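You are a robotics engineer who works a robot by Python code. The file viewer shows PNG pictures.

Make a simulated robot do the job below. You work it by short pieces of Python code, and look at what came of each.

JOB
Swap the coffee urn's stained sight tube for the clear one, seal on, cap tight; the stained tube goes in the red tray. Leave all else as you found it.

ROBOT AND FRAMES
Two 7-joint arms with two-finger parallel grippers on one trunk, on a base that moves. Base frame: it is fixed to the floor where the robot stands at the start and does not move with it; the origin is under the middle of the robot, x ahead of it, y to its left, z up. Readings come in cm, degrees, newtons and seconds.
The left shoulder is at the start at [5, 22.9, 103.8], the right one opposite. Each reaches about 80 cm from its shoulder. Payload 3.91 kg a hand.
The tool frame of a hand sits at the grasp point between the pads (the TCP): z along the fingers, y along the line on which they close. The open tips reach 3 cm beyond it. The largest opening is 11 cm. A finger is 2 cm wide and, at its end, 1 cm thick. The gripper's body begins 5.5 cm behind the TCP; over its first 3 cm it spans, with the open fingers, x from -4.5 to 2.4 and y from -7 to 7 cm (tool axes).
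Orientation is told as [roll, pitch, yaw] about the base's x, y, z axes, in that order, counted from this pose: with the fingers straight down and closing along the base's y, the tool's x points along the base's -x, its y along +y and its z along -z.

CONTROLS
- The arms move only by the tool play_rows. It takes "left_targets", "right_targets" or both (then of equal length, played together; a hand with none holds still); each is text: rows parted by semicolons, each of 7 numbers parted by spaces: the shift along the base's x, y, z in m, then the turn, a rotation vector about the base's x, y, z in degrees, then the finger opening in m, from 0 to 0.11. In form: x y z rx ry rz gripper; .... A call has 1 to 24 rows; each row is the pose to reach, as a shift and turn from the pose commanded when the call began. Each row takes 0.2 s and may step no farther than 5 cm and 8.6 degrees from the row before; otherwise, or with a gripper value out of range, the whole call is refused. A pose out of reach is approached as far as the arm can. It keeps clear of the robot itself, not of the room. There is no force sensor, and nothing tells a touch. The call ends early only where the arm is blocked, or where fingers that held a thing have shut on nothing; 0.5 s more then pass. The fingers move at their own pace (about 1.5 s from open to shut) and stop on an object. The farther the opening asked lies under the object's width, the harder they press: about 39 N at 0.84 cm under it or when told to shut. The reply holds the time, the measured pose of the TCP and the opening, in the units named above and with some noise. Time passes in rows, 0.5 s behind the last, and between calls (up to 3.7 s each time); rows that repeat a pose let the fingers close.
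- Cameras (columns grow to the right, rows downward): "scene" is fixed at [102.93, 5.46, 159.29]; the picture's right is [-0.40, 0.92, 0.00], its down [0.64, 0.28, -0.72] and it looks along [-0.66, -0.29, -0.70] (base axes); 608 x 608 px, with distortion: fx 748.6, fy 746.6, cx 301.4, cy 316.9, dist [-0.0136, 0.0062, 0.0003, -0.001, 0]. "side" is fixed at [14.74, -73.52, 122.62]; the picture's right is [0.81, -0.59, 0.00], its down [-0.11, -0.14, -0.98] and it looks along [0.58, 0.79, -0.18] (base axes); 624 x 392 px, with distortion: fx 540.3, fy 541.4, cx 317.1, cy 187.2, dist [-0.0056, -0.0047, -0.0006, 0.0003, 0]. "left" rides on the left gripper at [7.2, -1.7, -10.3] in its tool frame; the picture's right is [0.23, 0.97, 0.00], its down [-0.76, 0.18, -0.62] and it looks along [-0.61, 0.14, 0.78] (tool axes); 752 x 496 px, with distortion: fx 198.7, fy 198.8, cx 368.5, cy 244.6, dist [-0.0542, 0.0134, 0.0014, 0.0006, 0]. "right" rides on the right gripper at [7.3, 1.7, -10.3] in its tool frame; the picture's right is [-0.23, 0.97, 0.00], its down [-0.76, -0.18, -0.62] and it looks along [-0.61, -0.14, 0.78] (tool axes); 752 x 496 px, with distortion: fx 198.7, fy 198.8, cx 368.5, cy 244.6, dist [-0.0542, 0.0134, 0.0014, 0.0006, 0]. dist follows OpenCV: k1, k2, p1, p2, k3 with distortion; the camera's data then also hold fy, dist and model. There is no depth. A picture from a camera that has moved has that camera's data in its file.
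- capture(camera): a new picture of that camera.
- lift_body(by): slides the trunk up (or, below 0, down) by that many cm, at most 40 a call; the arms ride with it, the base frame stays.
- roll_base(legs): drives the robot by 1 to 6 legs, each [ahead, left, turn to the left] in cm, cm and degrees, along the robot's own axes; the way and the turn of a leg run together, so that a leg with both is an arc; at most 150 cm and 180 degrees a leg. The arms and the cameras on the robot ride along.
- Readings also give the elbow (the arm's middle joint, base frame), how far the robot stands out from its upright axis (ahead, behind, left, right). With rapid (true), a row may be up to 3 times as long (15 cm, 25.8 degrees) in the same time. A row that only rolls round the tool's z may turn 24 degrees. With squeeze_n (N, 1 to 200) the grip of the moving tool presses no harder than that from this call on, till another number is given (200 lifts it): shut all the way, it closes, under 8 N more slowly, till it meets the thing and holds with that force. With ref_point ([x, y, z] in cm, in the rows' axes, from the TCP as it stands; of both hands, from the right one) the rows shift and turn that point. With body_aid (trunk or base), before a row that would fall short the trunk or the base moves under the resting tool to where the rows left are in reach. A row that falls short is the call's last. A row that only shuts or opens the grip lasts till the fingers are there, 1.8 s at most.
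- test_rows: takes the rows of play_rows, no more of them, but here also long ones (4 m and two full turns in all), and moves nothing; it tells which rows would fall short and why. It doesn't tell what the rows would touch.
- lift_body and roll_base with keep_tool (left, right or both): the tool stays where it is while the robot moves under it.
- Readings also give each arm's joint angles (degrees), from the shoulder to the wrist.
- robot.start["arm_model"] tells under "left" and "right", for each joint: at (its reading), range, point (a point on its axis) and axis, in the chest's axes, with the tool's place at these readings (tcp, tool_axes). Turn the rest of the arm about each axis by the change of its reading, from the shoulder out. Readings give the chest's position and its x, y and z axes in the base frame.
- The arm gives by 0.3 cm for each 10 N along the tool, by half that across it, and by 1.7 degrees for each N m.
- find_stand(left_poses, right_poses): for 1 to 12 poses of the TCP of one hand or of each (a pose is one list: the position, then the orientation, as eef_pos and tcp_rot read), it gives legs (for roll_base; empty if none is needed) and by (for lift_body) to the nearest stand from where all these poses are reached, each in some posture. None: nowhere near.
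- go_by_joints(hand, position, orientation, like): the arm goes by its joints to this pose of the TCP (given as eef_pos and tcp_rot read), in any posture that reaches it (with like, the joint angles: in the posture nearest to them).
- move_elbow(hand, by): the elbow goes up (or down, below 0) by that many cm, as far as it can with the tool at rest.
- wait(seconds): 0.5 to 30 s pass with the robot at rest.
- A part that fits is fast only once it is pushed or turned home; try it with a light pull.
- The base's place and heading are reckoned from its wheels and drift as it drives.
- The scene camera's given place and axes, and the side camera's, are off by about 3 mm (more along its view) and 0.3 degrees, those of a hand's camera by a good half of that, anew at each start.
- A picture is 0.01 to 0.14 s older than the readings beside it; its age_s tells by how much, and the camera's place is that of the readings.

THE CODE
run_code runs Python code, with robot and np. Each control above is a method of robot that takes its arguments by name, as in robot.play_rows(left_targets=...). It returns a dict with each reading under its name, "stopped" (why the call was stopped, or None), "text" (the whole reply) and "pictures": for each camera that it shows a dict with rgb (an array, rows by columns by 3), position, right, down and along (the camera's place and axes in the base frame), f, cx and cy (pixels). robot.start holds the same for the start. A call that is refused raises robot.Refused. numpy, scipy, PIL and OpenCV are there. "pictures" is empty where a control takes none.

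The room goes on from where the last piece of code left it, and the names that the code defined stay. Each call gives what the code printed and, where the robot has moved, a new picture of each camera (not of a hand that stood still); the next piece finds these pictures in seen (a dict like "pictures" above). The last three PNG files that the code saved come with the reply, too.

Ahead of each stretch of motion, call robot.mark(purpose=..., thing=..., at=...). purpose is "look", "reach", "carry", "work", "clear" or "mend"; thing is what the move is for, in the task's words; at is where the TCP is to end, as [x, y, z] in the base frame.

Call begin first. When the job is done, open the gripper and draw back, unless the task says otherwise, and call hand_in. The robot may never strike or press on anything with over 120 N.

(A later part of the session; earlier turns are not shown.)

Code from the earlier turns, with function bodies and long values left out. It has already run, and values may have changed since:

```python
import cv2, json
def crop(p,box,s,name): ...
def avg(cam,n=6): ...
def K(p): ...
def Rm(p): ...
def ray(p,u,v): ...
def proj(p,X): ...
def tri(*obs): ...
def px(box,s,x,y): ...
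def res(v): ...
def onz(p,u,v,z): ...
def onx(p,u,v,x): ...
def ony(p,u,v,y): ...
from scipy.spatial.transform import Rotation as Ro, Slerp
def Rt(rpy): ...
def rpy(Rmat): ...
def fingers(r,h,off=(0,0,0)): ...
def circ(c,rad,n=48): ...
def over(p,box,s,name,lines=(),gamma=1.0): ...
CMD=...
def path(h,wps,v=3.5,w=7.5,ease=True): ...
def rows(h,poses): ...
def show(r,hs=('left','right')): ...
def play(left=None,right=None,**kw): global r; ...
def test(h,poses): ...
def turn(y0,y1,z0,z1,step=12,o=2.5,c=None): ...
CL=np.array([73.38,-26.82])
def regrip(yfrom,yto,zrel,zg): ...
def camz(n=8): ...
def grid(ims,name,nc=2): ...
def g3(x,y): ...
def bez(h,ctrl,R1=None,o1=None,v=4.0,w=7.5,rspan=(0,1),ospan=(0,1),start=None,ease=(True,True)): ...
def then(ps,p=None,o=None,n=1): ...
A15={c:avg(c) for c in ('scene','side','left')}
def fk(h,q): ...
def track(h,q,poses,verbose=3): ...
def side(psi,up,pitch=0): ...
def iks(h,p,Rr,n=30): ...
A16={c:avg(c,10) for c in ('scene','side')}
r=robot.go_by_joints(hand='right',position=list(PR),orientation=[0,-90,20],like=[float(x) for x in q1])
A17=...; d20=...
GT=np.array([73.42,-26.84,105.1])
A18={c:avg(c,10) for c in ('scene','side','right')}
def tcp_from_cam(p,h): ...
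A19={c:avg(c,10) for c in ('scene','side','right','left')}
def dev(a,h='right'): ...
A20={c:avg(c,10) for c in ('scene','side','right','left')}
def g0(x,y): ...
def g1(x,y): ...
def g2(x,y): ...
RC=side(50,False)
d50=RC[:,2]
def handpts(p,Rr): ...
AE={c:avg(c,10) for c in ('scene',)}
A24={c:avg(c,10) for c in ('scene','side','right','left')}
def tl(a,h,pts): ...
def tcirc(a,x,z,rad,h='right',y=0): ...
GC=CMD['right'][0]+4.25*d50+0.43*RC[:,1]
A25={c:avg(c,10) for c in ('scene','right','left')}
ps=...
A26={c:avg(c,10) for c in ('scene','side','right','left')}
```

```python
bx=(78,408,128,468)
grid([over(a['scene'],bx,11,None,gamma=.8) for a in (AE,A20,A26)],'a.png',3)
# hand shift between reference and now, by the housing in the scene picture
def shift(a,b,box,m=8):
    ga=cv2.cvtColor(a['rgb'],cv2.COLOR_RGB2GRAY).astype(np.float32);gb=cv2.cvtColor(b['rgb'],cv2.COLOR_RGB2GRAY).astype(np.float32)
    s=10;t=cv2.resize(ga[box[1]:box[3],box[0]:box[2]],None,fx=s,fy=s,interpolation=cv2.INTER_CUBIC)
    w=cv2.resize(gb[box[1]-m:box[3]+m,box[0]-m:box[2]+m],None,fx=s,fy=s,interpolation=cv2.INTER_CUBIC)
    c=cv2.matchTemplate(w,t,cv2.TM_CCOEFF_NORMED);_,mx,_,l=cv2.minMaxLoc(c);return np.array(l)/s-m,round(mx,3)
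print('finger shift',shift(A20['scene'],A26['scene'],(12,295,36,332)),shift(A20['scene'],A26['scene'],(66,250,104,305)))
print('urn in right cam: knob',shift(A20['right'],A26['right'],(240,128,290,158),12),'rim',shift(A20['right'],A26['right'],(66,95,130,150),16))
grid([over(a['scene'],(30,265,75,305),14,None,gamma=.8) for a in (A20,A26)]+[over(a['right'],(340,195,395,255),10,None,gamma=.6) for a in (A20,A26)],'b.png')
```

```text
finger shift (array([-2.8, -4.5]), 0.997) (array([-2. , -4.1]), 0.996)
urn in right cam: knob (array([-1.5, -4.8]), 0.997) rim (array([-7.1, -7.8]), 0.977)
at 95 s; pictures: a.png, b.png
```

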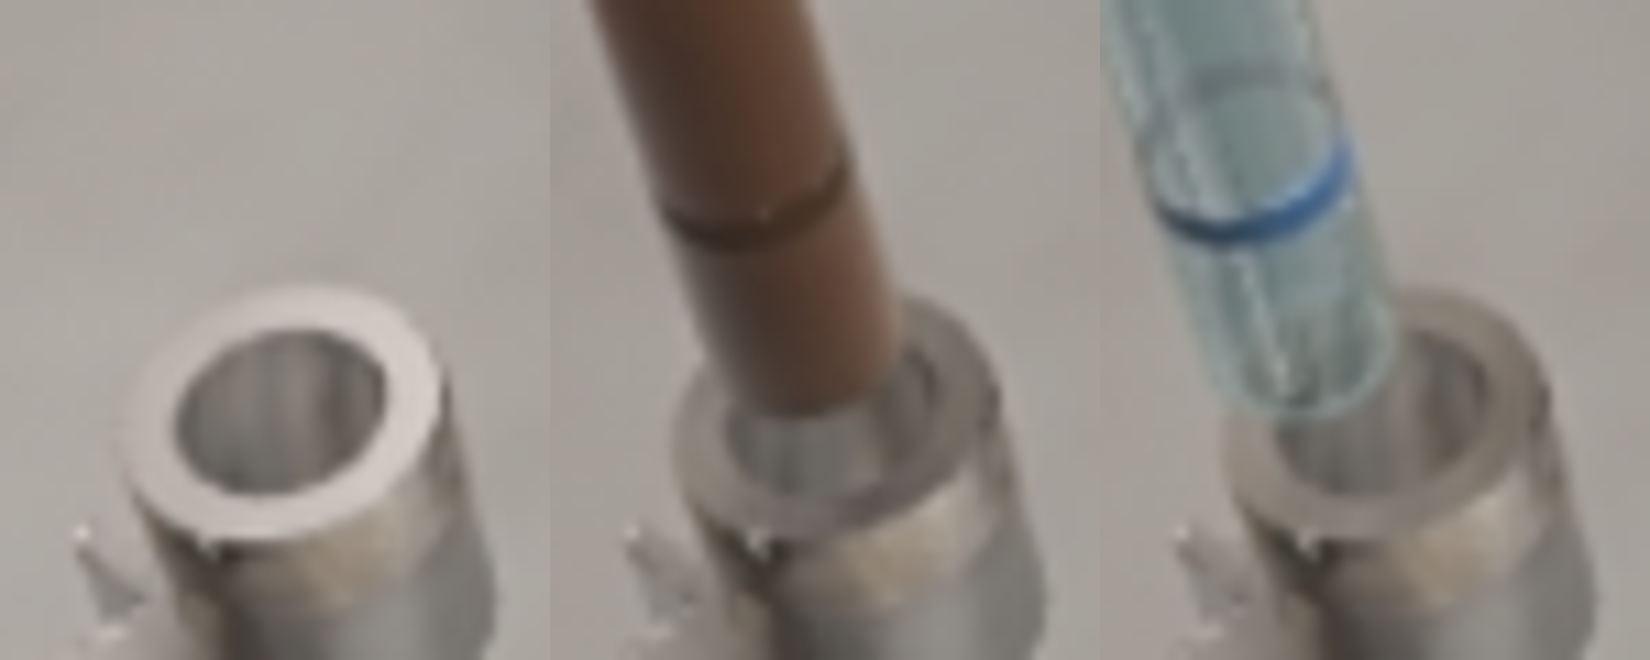

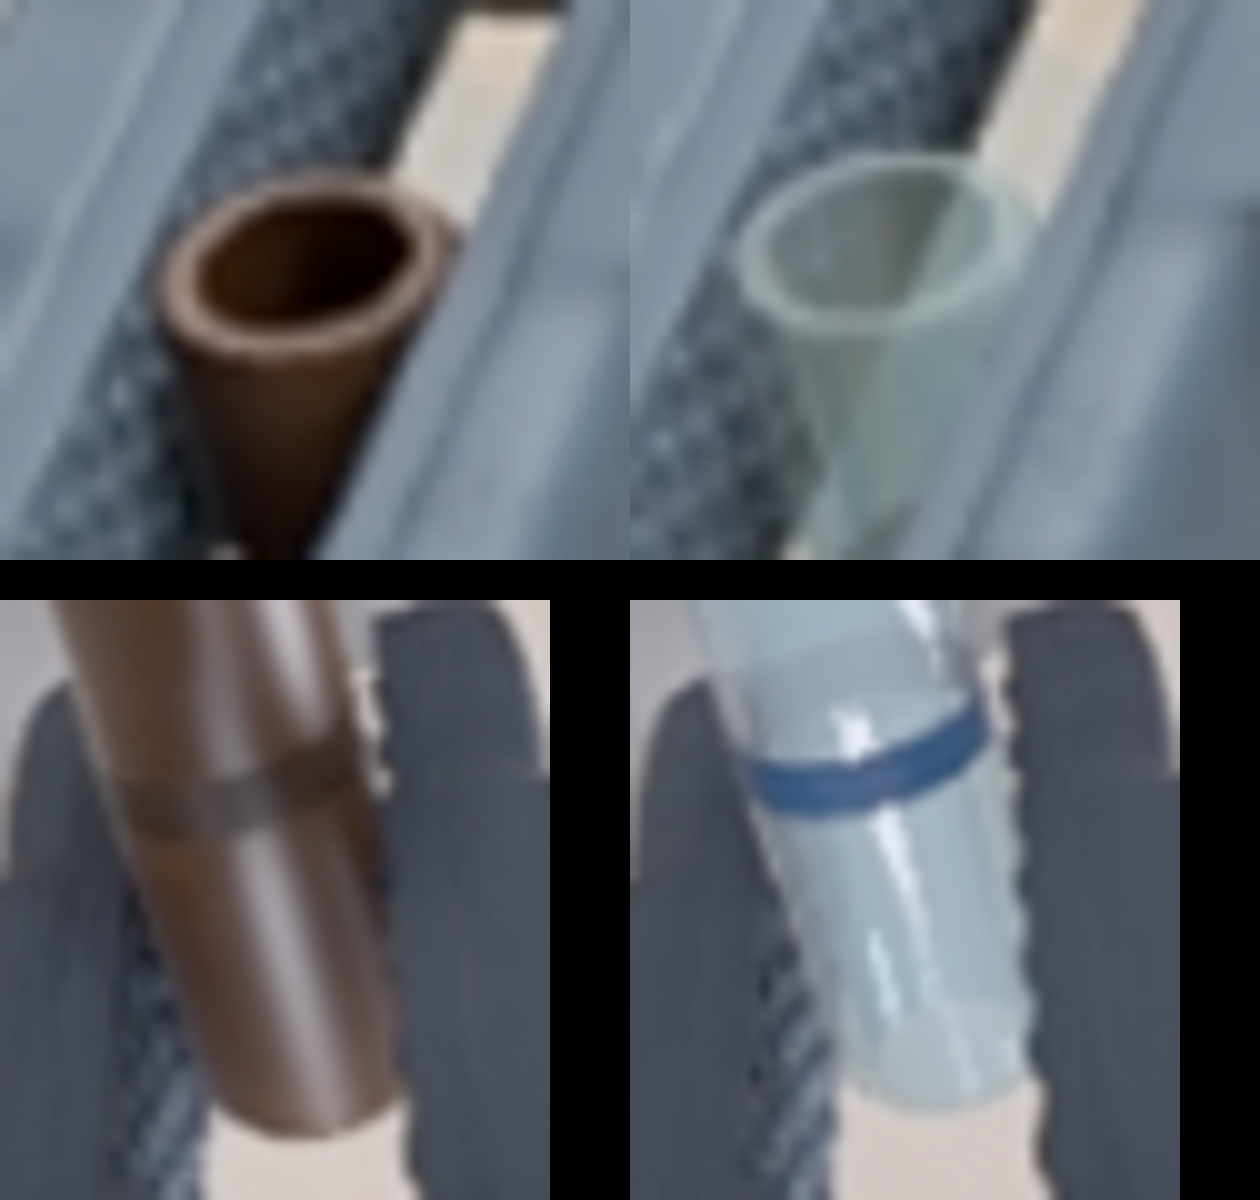

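```python
def jac(p,X):
    X=np.array(X,float);return np.array([(proj(p,X+e*.05)[0]-proj(p,X-e*.05)[0])/.1 for e in np.eye(3)]).T
S=A26['scene'];Rc=A20['right']
# hand shift
knob=np.array([89.4,-32,117.2]);o,d=ray(Rc,85,125);rimpt=o+d*((113-o[2])/d[2]) if abs(d[2])>.05 else None;print(d,rimpt)
M=np.r_[jac(S,[76.2,-27,123]),jac(S,[72,-25.8,123.4]),-jac(Rc,knob)];b=np.r_[-2.8,-4.5,-2,-4.1,-1.5,-4.8]
dh,*_=np.linalg.lstsq(M,b,rcond=None);print('hand shift',dh.round(2),(M@dh-b).round(1))
top=np.array([73.3,-26.7,123.95])
M=np.r_[jac(S,top),jac(Rc,top+[-.5,-.2,0])];b=np.r_[-2,2.8,0,-2.7]
dt,*_=np.linalg.lstsq(M,b,rcond=None);print('top in hand',dt.round(2),(M@dt-b).round(1))
col=onz(S,*px(bx,11,282,412),103.95);print('collar',col)
D=A24['side'];print('collar tri',tri((S,*px(bx,11,282,412)),(D,*px((425,185),10,352,410))))
for nm,z in (('ref',122.78-105.12+106.29),):
    t0=onz(S,*px((30,265),14,304,262),z);t1=onz(S,*px((30,265),14,243,241),z+dh[2]+dt[2]);print(t0,t1)
for L_ in (18.8,19.0):
    b0=onz(S,*px(bx,11,803-550,340),z-L_);b1=onz(S,*px(bx,11,1302-1100,340),z-L_+dh[2]+dt[2]);print(L_,b0,b1,b1-col)
# band of the seated stained tube
over(A16['side'],(440,305,475,345),20,'a.png',[circ([73.25,-26.72,zz],.75) for zz in (90.0,)],gamma=.6)
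```

```text
[ 0.84445882 -0.52263152 -0.1172416 ] [ 81.64694489 -39.97721413 113.        ]
hand shift [ 0.05 -0.05  0.45] [ 0.1  0.1 -0.3 -0.3 -0.2  0.4]
top in hand [0.35 0.12 0.08] [ 0.  -0.2 -0.  -0.2]
collar [ 73.23119446 -26.90897139 103.95      ]
collar tri (array([ 73.26, -26.77, 104.08]), [0.07, 0.07])
[ 73.64764848 -26.60507357 123.95      ] [ 74.07932317 -26.5013145  124.4810074 ]
18.8 [ 73.37110274 -26.82784815 105.15      ] [ 73.82387982 -26.88512184 105.6810074 ] [0.59268536 0.02384956 1.7310074 ]
19.0 [ 73.26190844 -26.94712354 104.95      ] [ 73.71529311 -27.00579234 105.4810074 ] [ 0.48409865 -0.09682095  1.5310074 ]
at 95 s; pictures: a.png
```

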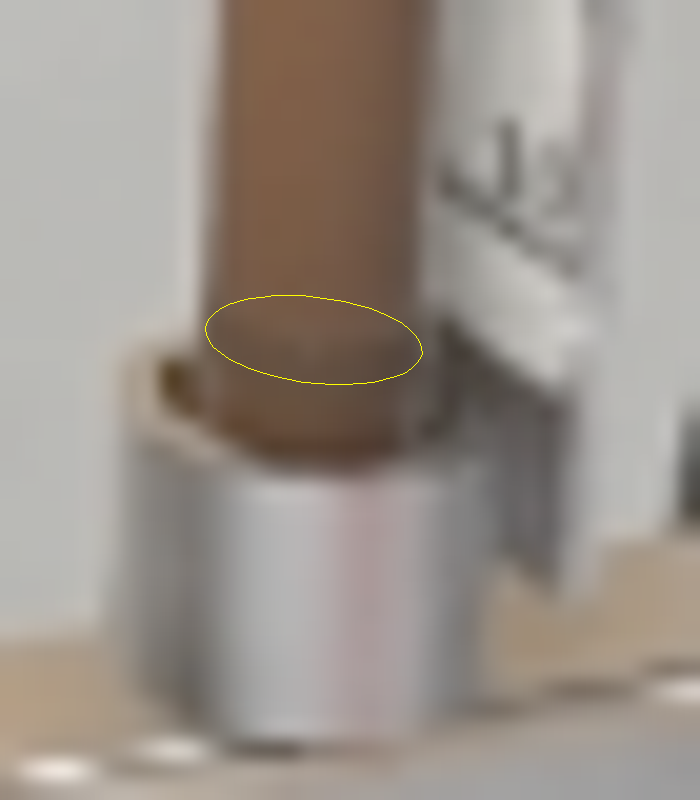

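```python
GI=np.array([GT[0]-.47,GT[1]+.06])
play(right=path('right',[([*GI,122.4],None,None),([*GI,121.8],None,None)],v=.7))
A27={c:avg(c,10) for c in ('scene','right','left')};dev(A27)
AXs=np.array([73.30,-26.83])
grid([over(A27['scene'],bx,12,None,[circ([*AXs,104.08],.85),circ([*AXs,104.5],.75),circ([*AXs,107.0],.75)],gamma=.8),over(A27['scene'],bx,12,None,gamma=.8),over(A27['left'],(692,20,752,92),10,None,gamma=.8)],'a.png',3)
print(shift(A26['scene'],A27['scene'],(18,295,34,326),16))
```

```text
t 96.2 stopped None chest z 120.74
right [73.15, -26.76, 121.81] [-154.5, -90.0, 174.6] 1.48 J [65.2, 38.2, -60.0, 122.5, 14.1, -44.6, 58.2] elb [39.61, -56.26, 110.72] | cmd [ 72.95 -26.78 121.8 ] [ 20. -90.   0.]
[ 73.2  -26.67 121.79] [ 0.25  0.11 -0.01] [-0.04  0.01  0.01]
(array([10.4,  8.5]), 0.98)
at 96 s; pictures: scene, right, side, a.png
```

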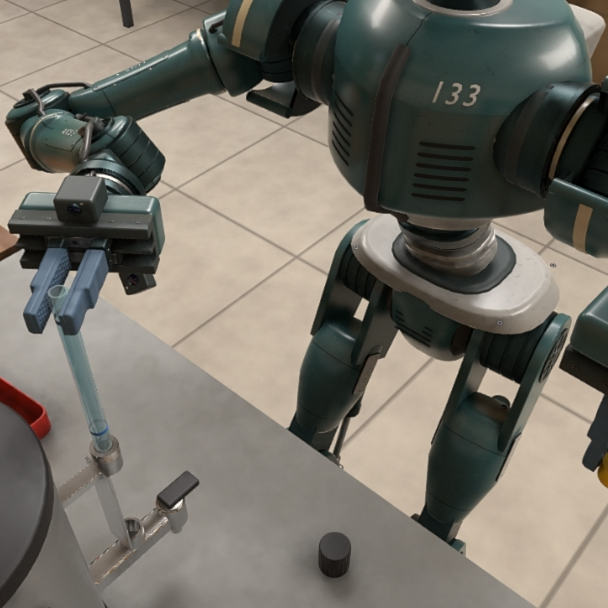

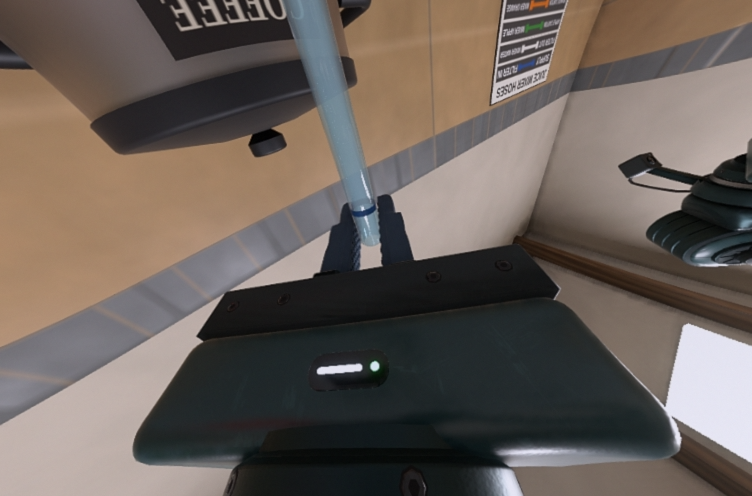

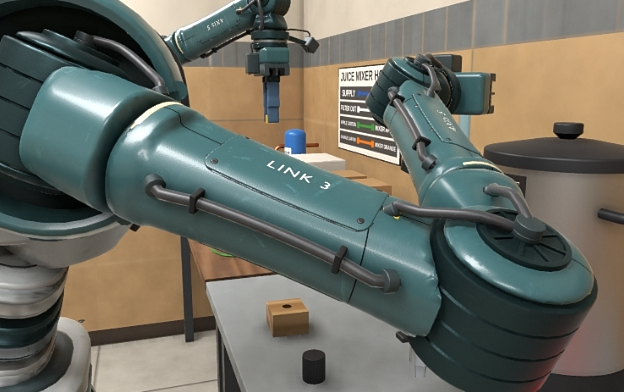

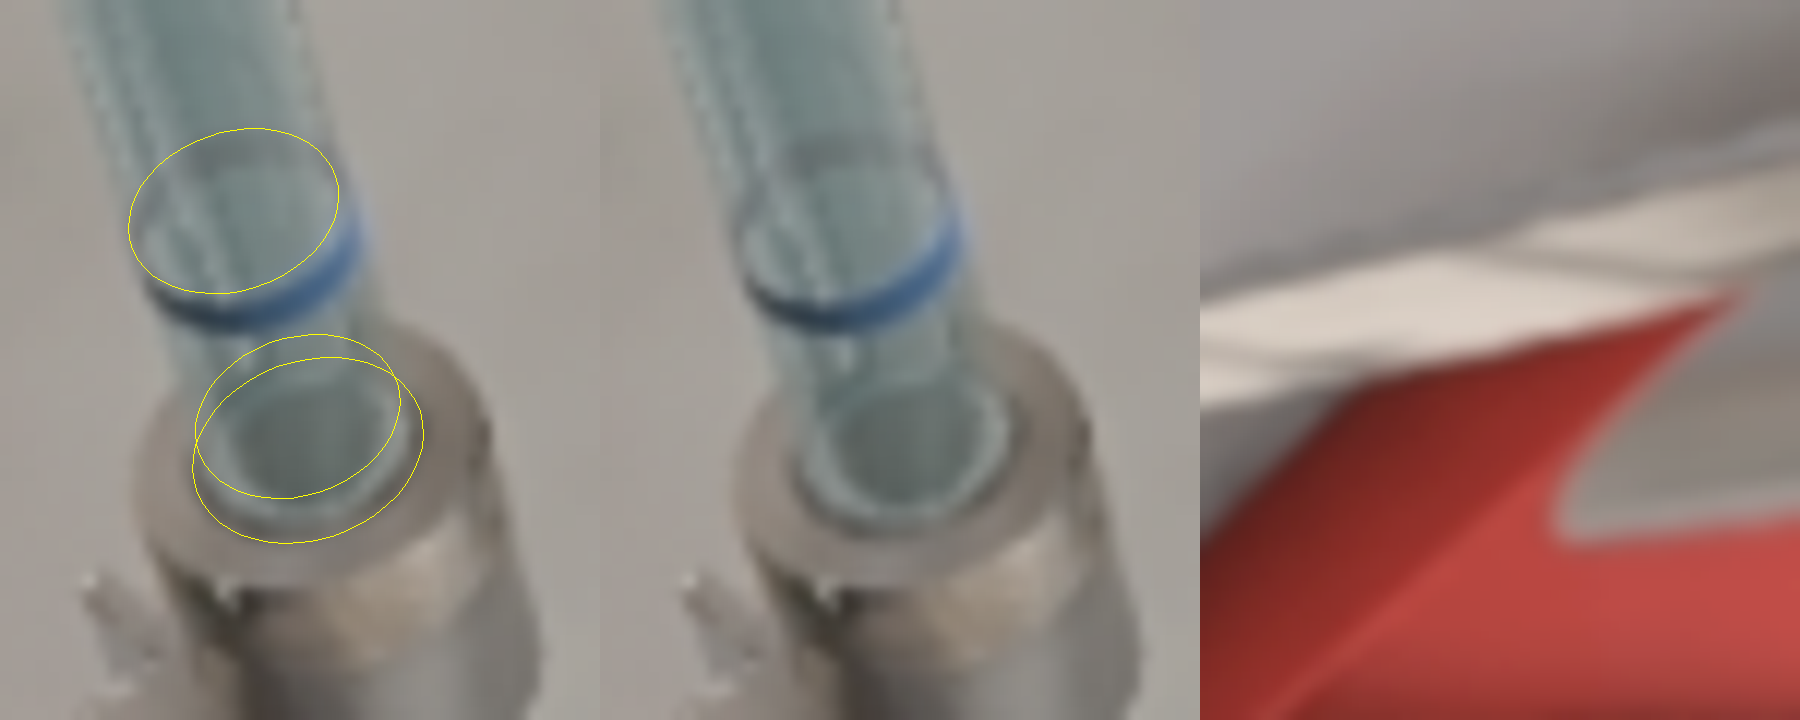

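```python
GI=GI+[-.11,-.12]
play(right=[(np.array([*GI,z]),side(20,False),.5) for z in (121.7,121.45,121.2,120.9)])
A28={c:avg(c,10) for c in ('scene','right','left')};dev(A28)
grid([over(A28['scene'],bx,12,None,[circ([*AXs,104.08],.85),circ([*AXs,106.1],.75)],gamma=.8),over(A28['scene'],bx,12,None,gamma=.8),over(A28['right'],(340,195,395,255),10,None,gamma=.6)],'a.png',3)
print(shift(A26['right'],A28['right'],(352,200,378,222),5))
```

```text
t 98.0 stopped None chest z 120.74
right [72.88, -26.81, 121.0] [-147.6, -89.8, 167.6] 1.48 J [63.5, 38.7, -59.9, 123.0, 12.6, -43.9, 58.4] elb [39.09, -56.58, 110.27] | cmd [ 72.84 -26.9  120.9 ] [ 20. -90.   0.]
[ 72.74 -26.81 120.91] [-0.1   0.09  0.01] [-0.12 -0.12  0.05]
(array([-0.1,  0. ]), 0.983)
at 98 s; pictures: scene, right, side, a.png
```

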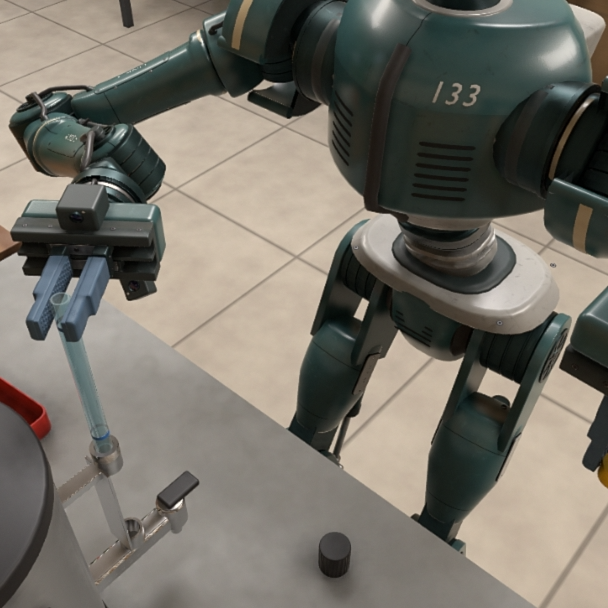

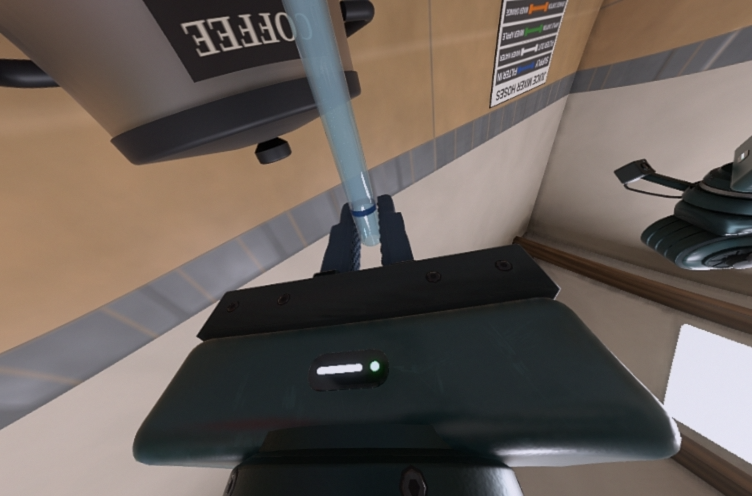

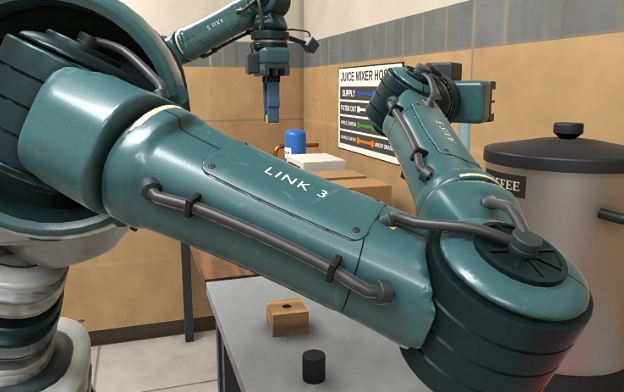

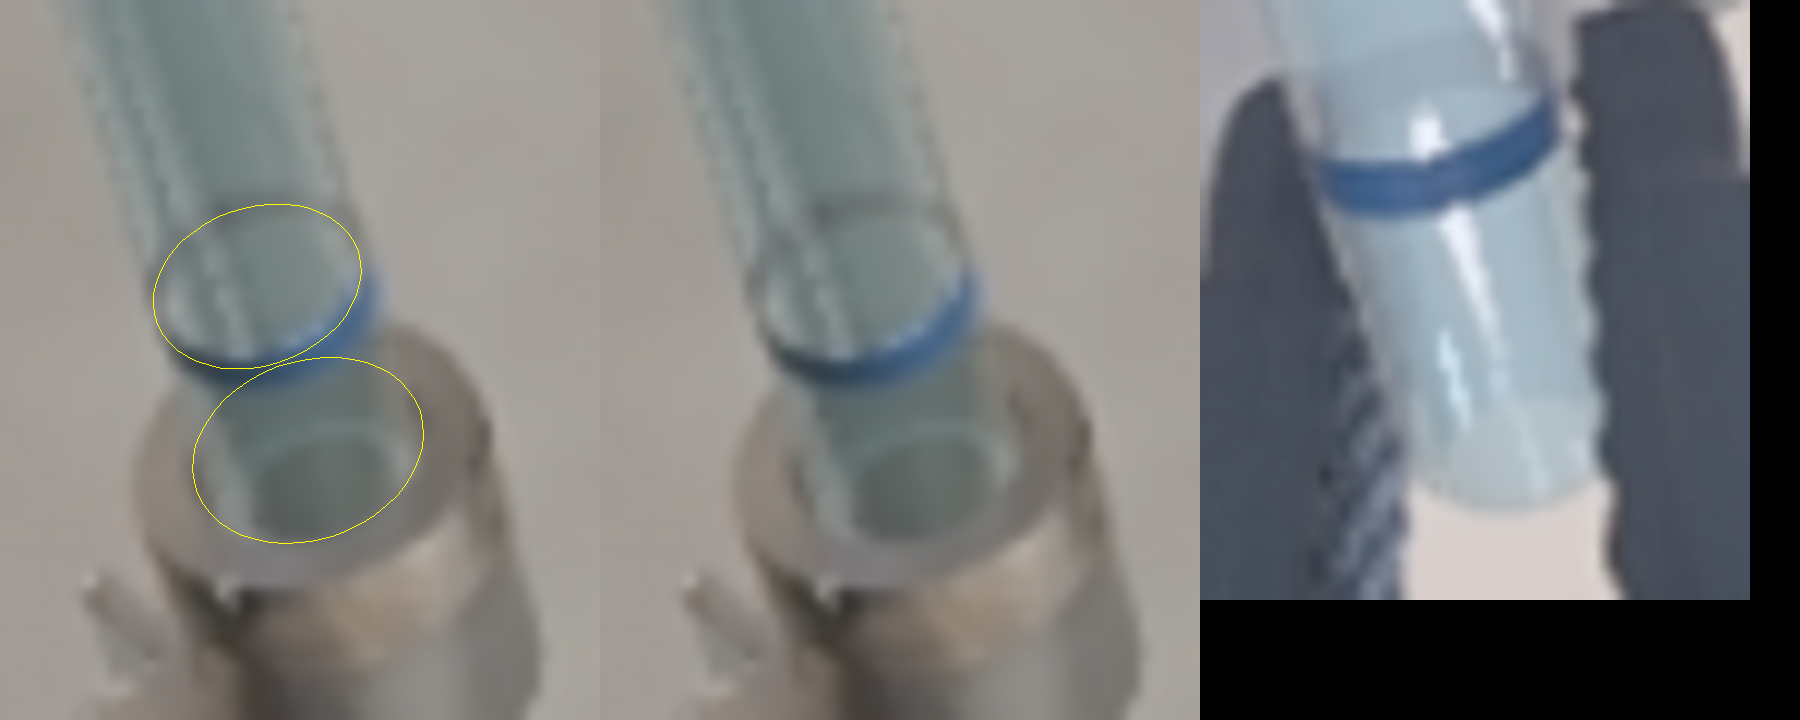

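```python
GJ=np.array([73.02,-26.93])
play(right=path('right',[([*GJ,107.5],None,None)],v=1.3))
A29={c:avg(c,10) for c in ('scene','side','right','left')};dev(A29)
b2=(108,495,158,555)
grid([over(AE['scene'],b2,10,None,gamma=.8),over(A29['scene'],b2,10,None,gamma=.8),over(A29['side'],(430,290,480,350),10,None,gamma=.8),over(A29['left'],(595,45,645,105),10,None,gamma=.8),over(A29['right'],(270,20,420,250),2.6,None,gamma=.8),over(A19['right'],(270,20,420,250),2.6,None,gamma=.8)],'a.png',3)
print(shift(A26['right'],A29['right'],(352,200,378,222),5))
```

```text
t 100.8 stopped None chest z 120.7
right [72.96, -26.91, 107.26] [-12.0, -89.9, 31.9] 1.48 J [40.5, 36.8, -58.9, 116.9, -11.9, -30.4, 63.0] elb [34.03, -54.05, 101.59] | cmd [ 73.02 -26.93 107.5 ] [ 20. -90.   0.]
[ 72.96 -27.04 107.21] [-0.06 -0.11 -0.29] [-0.12  0.24  0.15]
(array([-0.2, -0.2]), 0.951)
at 101 s; pictures: scene, right, side, a.png
```

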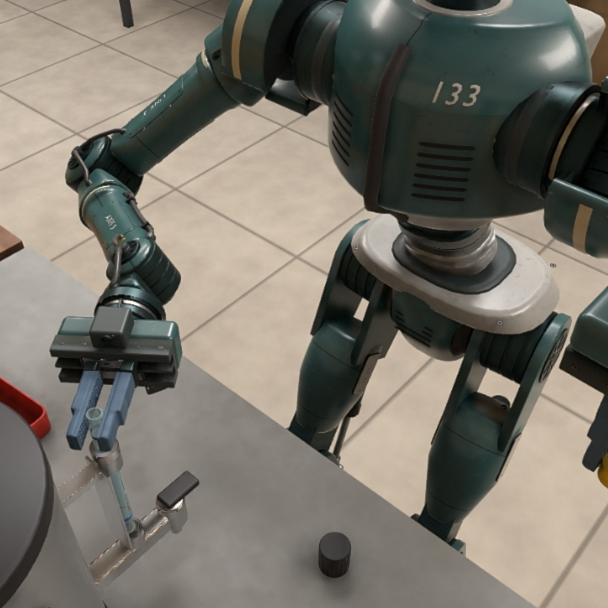

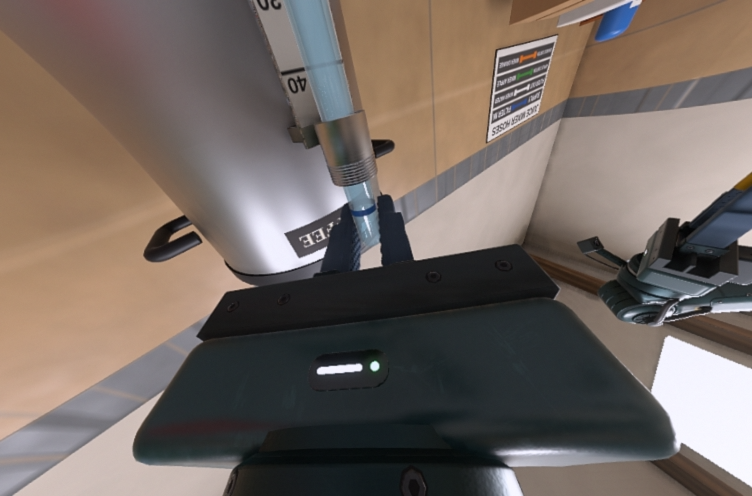

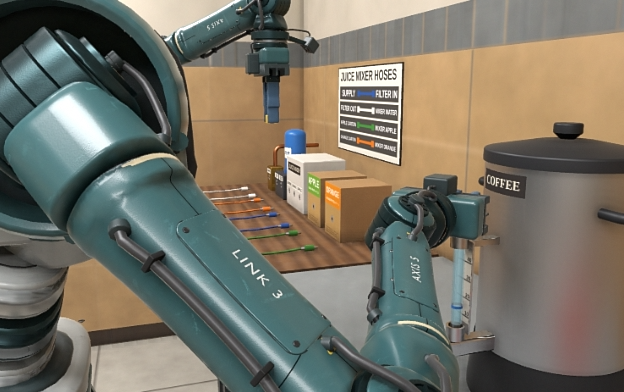

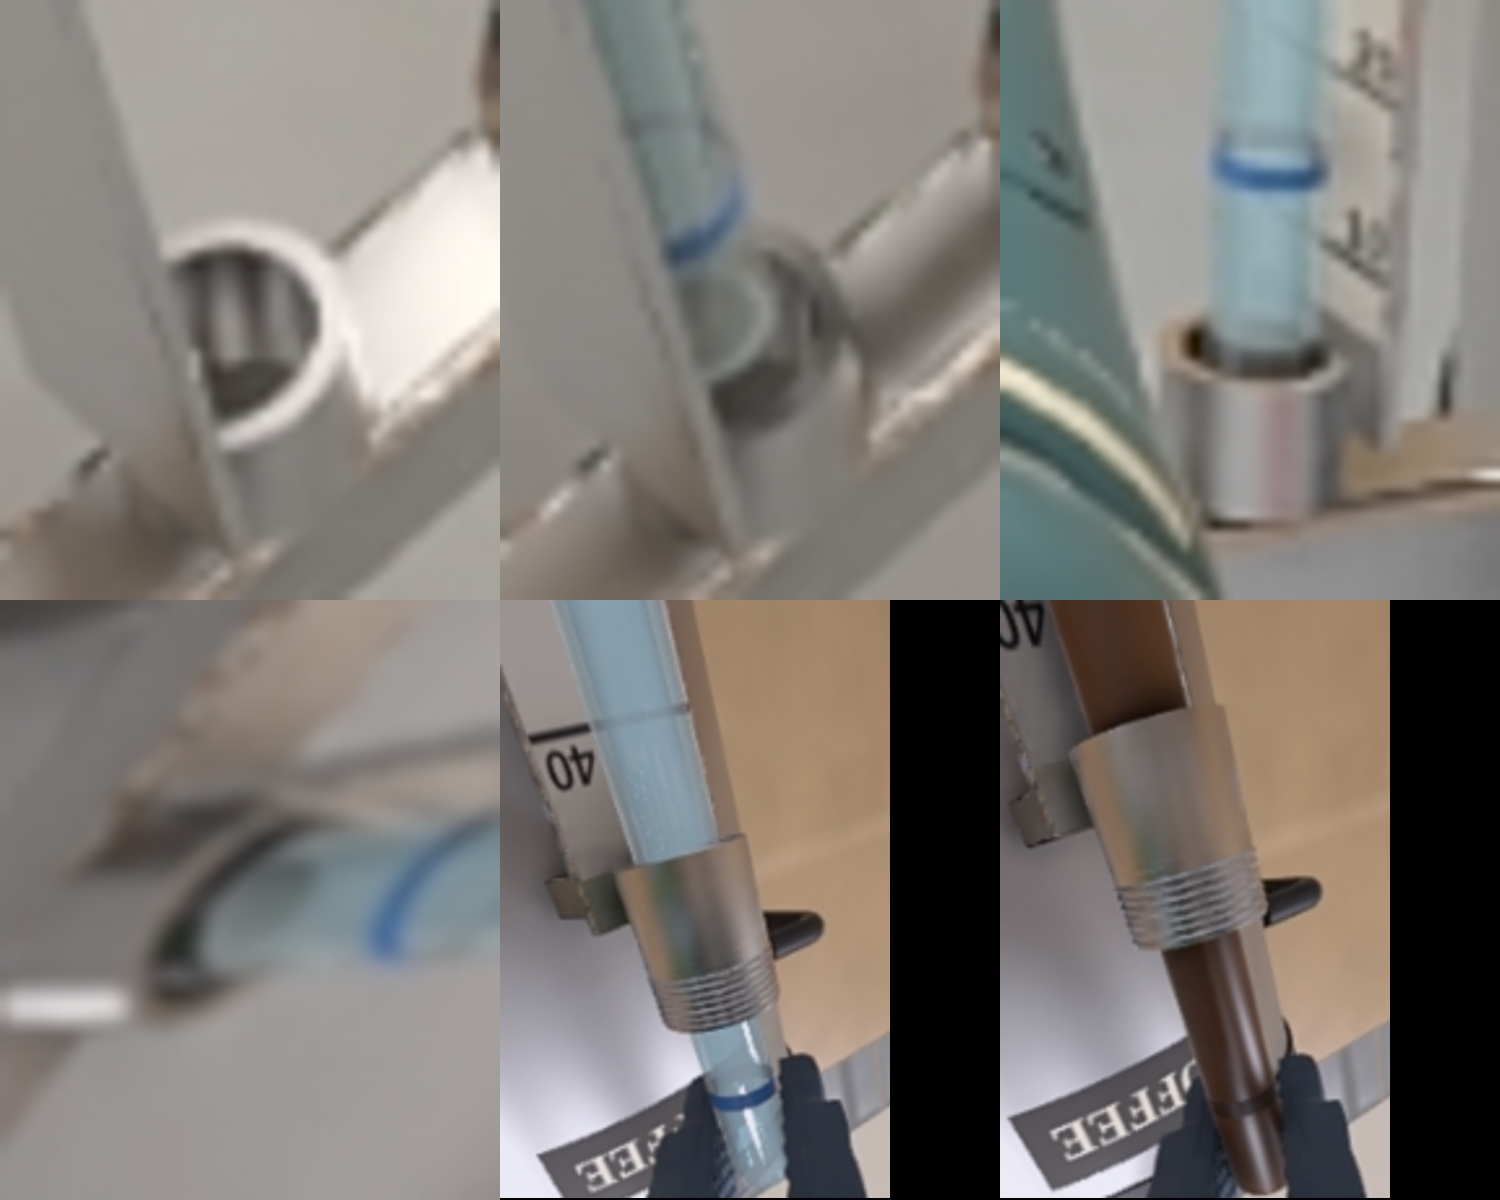

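```python
RS=Ro.from_rotvec([.35,.53,0],degrees=True).as_matrix()@side(20,False)
GK=GJ+[.02,.05]
play(right=[(np.array([*GK,z]),RS,.5) for z in (107.5,107.1,106.6,106.1,105.6,105.2,104.9,104.7)])
A30={c:avg(c,10) for c in ('scene','side','right','left')};dev(A30)
grid([over(a[c],b,s,None,gamma=.7) for a in (A18,A30) for c,b,s in (('scene',b2,9),('side',(430,290,480,350),9),('scene',(73,405,123,465),9),('right',(320,140,420,260),4.5))],'a.png',4)
print(shift(A26['right'],A30['right'],(360,234,382,250),5))
```

```text
t 102.6 stopped None chest z 120.72
right [73.02, -26.91, 105.05] [66.0, -89.8, -46.1] 1.48 J [36.3, 35.5, -57.5, 114.7, -15.9, -27.4, 63.7] elb [32.96, -53.22, 100.25] | cmd [ 73.04 -26.88 104.7 ] [ 53.4 -89.4 -33.4]
[ 72.94 -26.99 105.02] [-0.1  -0.11  0.32] [-0.06 -0.3   0.1 ]
(array([-0.5, -5. ]), 0.652)
at 103 s; pictures: scene, right, side, a.png
```

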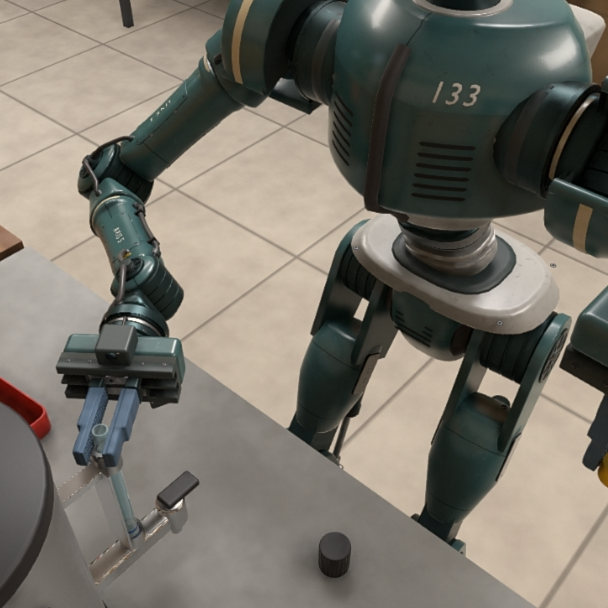

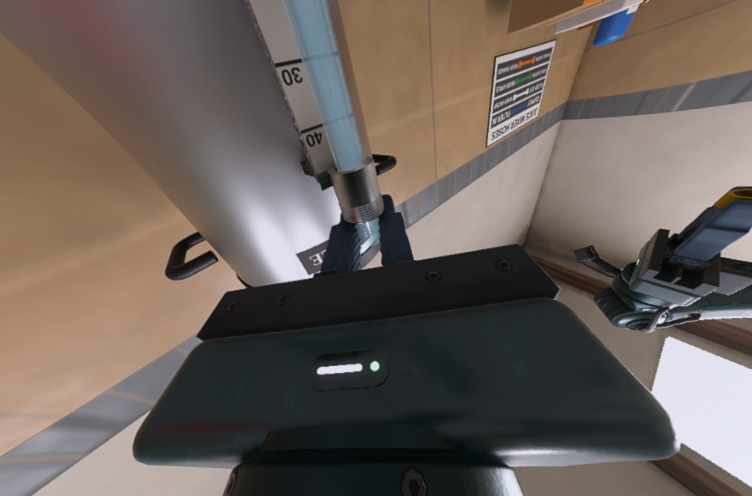

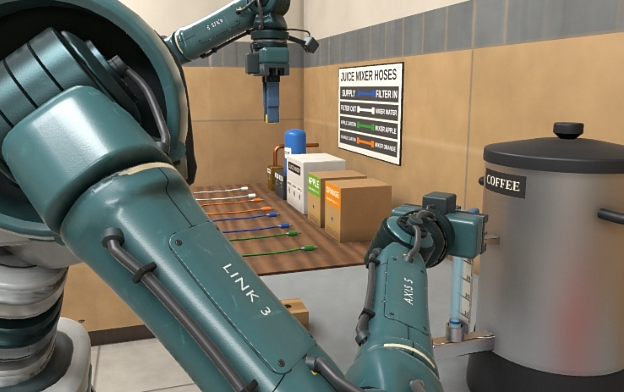

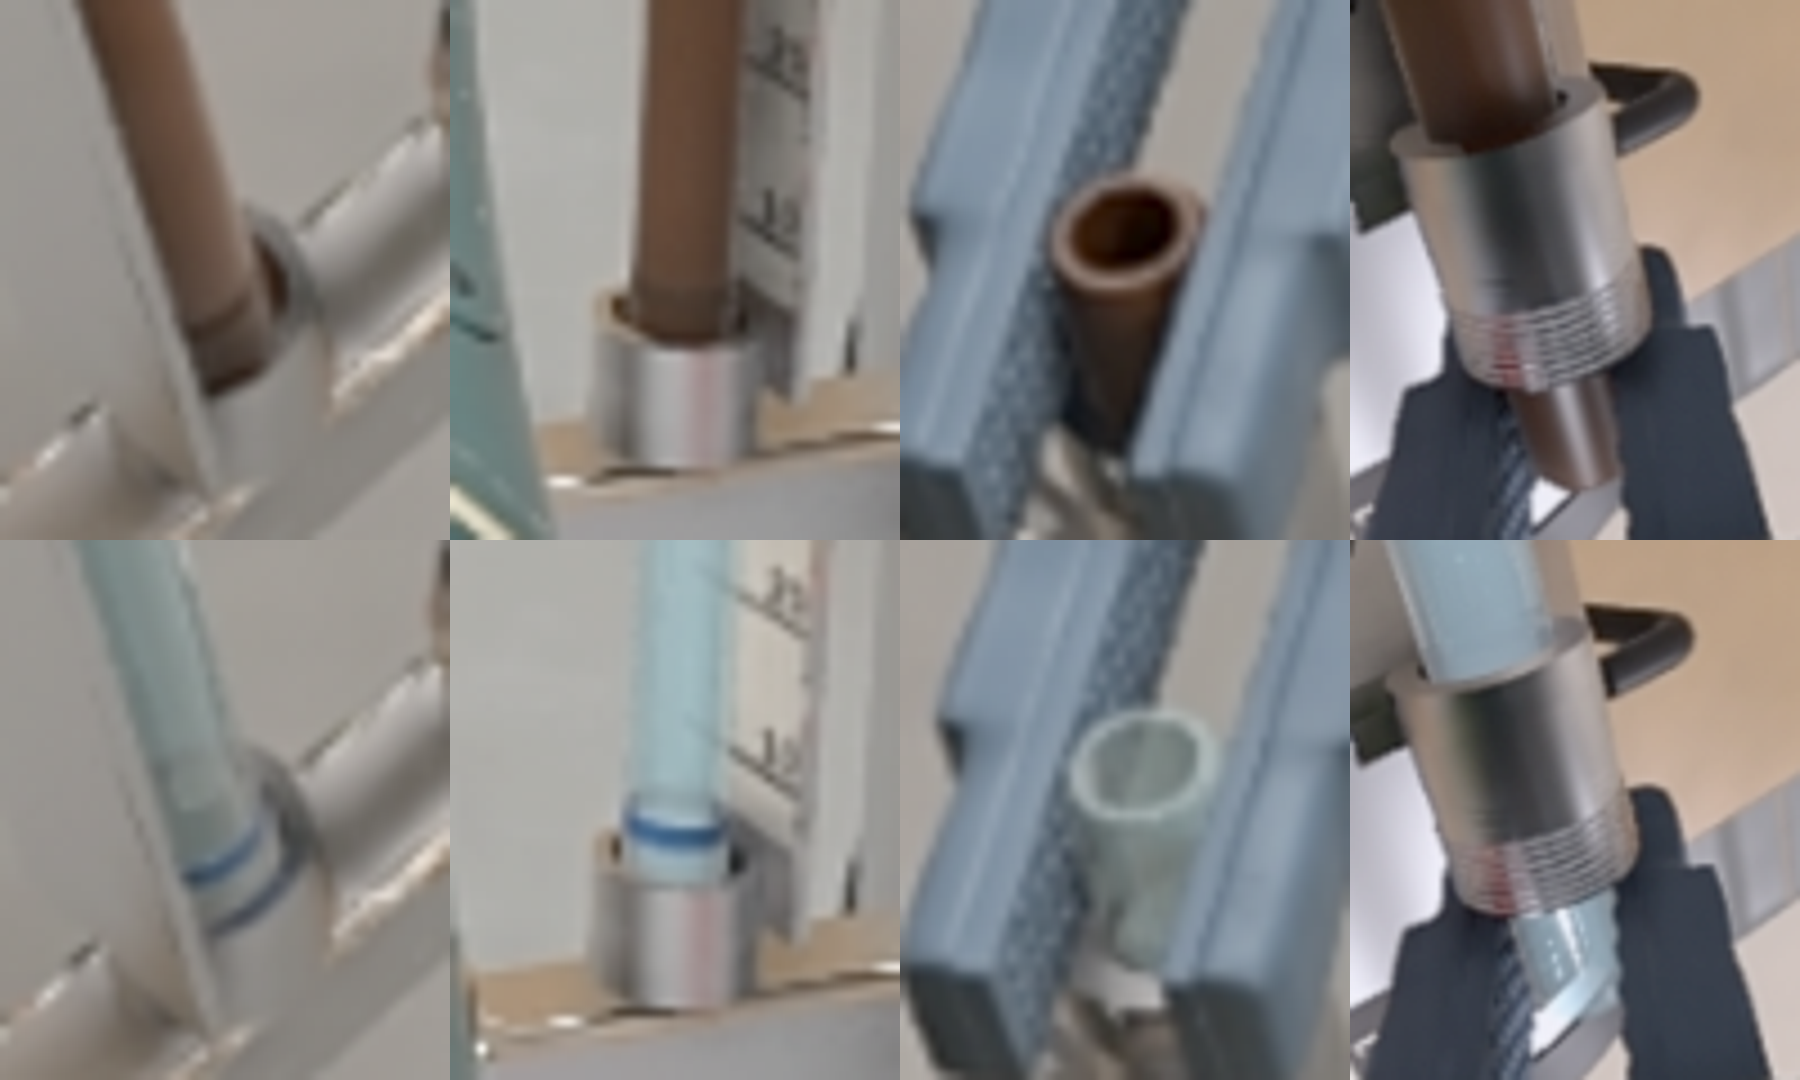

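```python
RP=np.array([*GK,105.2])-16*d20
robot.mark(purpose="clear",thing="clear sight tube",at=[float(x) for x in RP])
ps=[(np.array([*GK,105.0]),RS,.5),(np.array([*GK,105.0]),RS,3.4)]
ps+=bez('right',[RP],side(20,False),start=ps[-1],v=3)
play(right=ps)
A31={c:avg(c,10) for c in ('scene','side')}
robot.mark(purpose="carry",thing="seal",at=[*CL,108.15])
ps=bez('left',[[68,-15,119],[*CL,119],[*CL,110.2]])
play(left=ps)
A32={c:avg(c,10) for c in ('scene','side','left','right')};dev(A32,'left')
grid([over(a[c],b,s,None,gamma=.8) for c,b,s in (('scene',(73,400,128,465),9),('side',(433,180,488,245),9)) for a in (A16,A31,A32,A15)],'a.png',4)
q=proj(A32['right'],[73.4,-26.8,106.5])[0].astype(int)
grid([over(A32['right'],(q[0]-35,q[1]-40,q[0]+35,q[1]+40),9,None,gamma=.8)]+[over(a['left'],(335,160,405,240),9,None,gamma=.7) for a in (A32,A15)],'b.png',3)
```

```text
t 105.4 stopped None chest z 120.63
right [57.95, -32.38, 105.27] [-37.3, -89.7, 57.4] 3.41 J [3.9, 59.9, -37.9, 140.8, -31.5, -23.4, 76.8] elb [17.08, -58.37, 104.23] | cmd [ 58.   -32.35 105.2 ] [ 20. -90.   0.]
t 108.6 stopped None chest z 120.82
left [73.22, -26.69, 110.25] [0.1, 0.0, 160.2] 2.4 J [107.8, 3.0, -102.7, 64.3, -69.0, 87.5, 56.4] elb [64.35, 2.3, 129.69] | cmd [ 73.38 -26.82 110.2 ] [  0.   0. 160.]
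[ 73.25 -26.55 110.34] [-0.13  0.27  0.14] [-0.14  0.02  0.07]
at 109 s; pictures: scene, right, left, side, a.png, b.png
```

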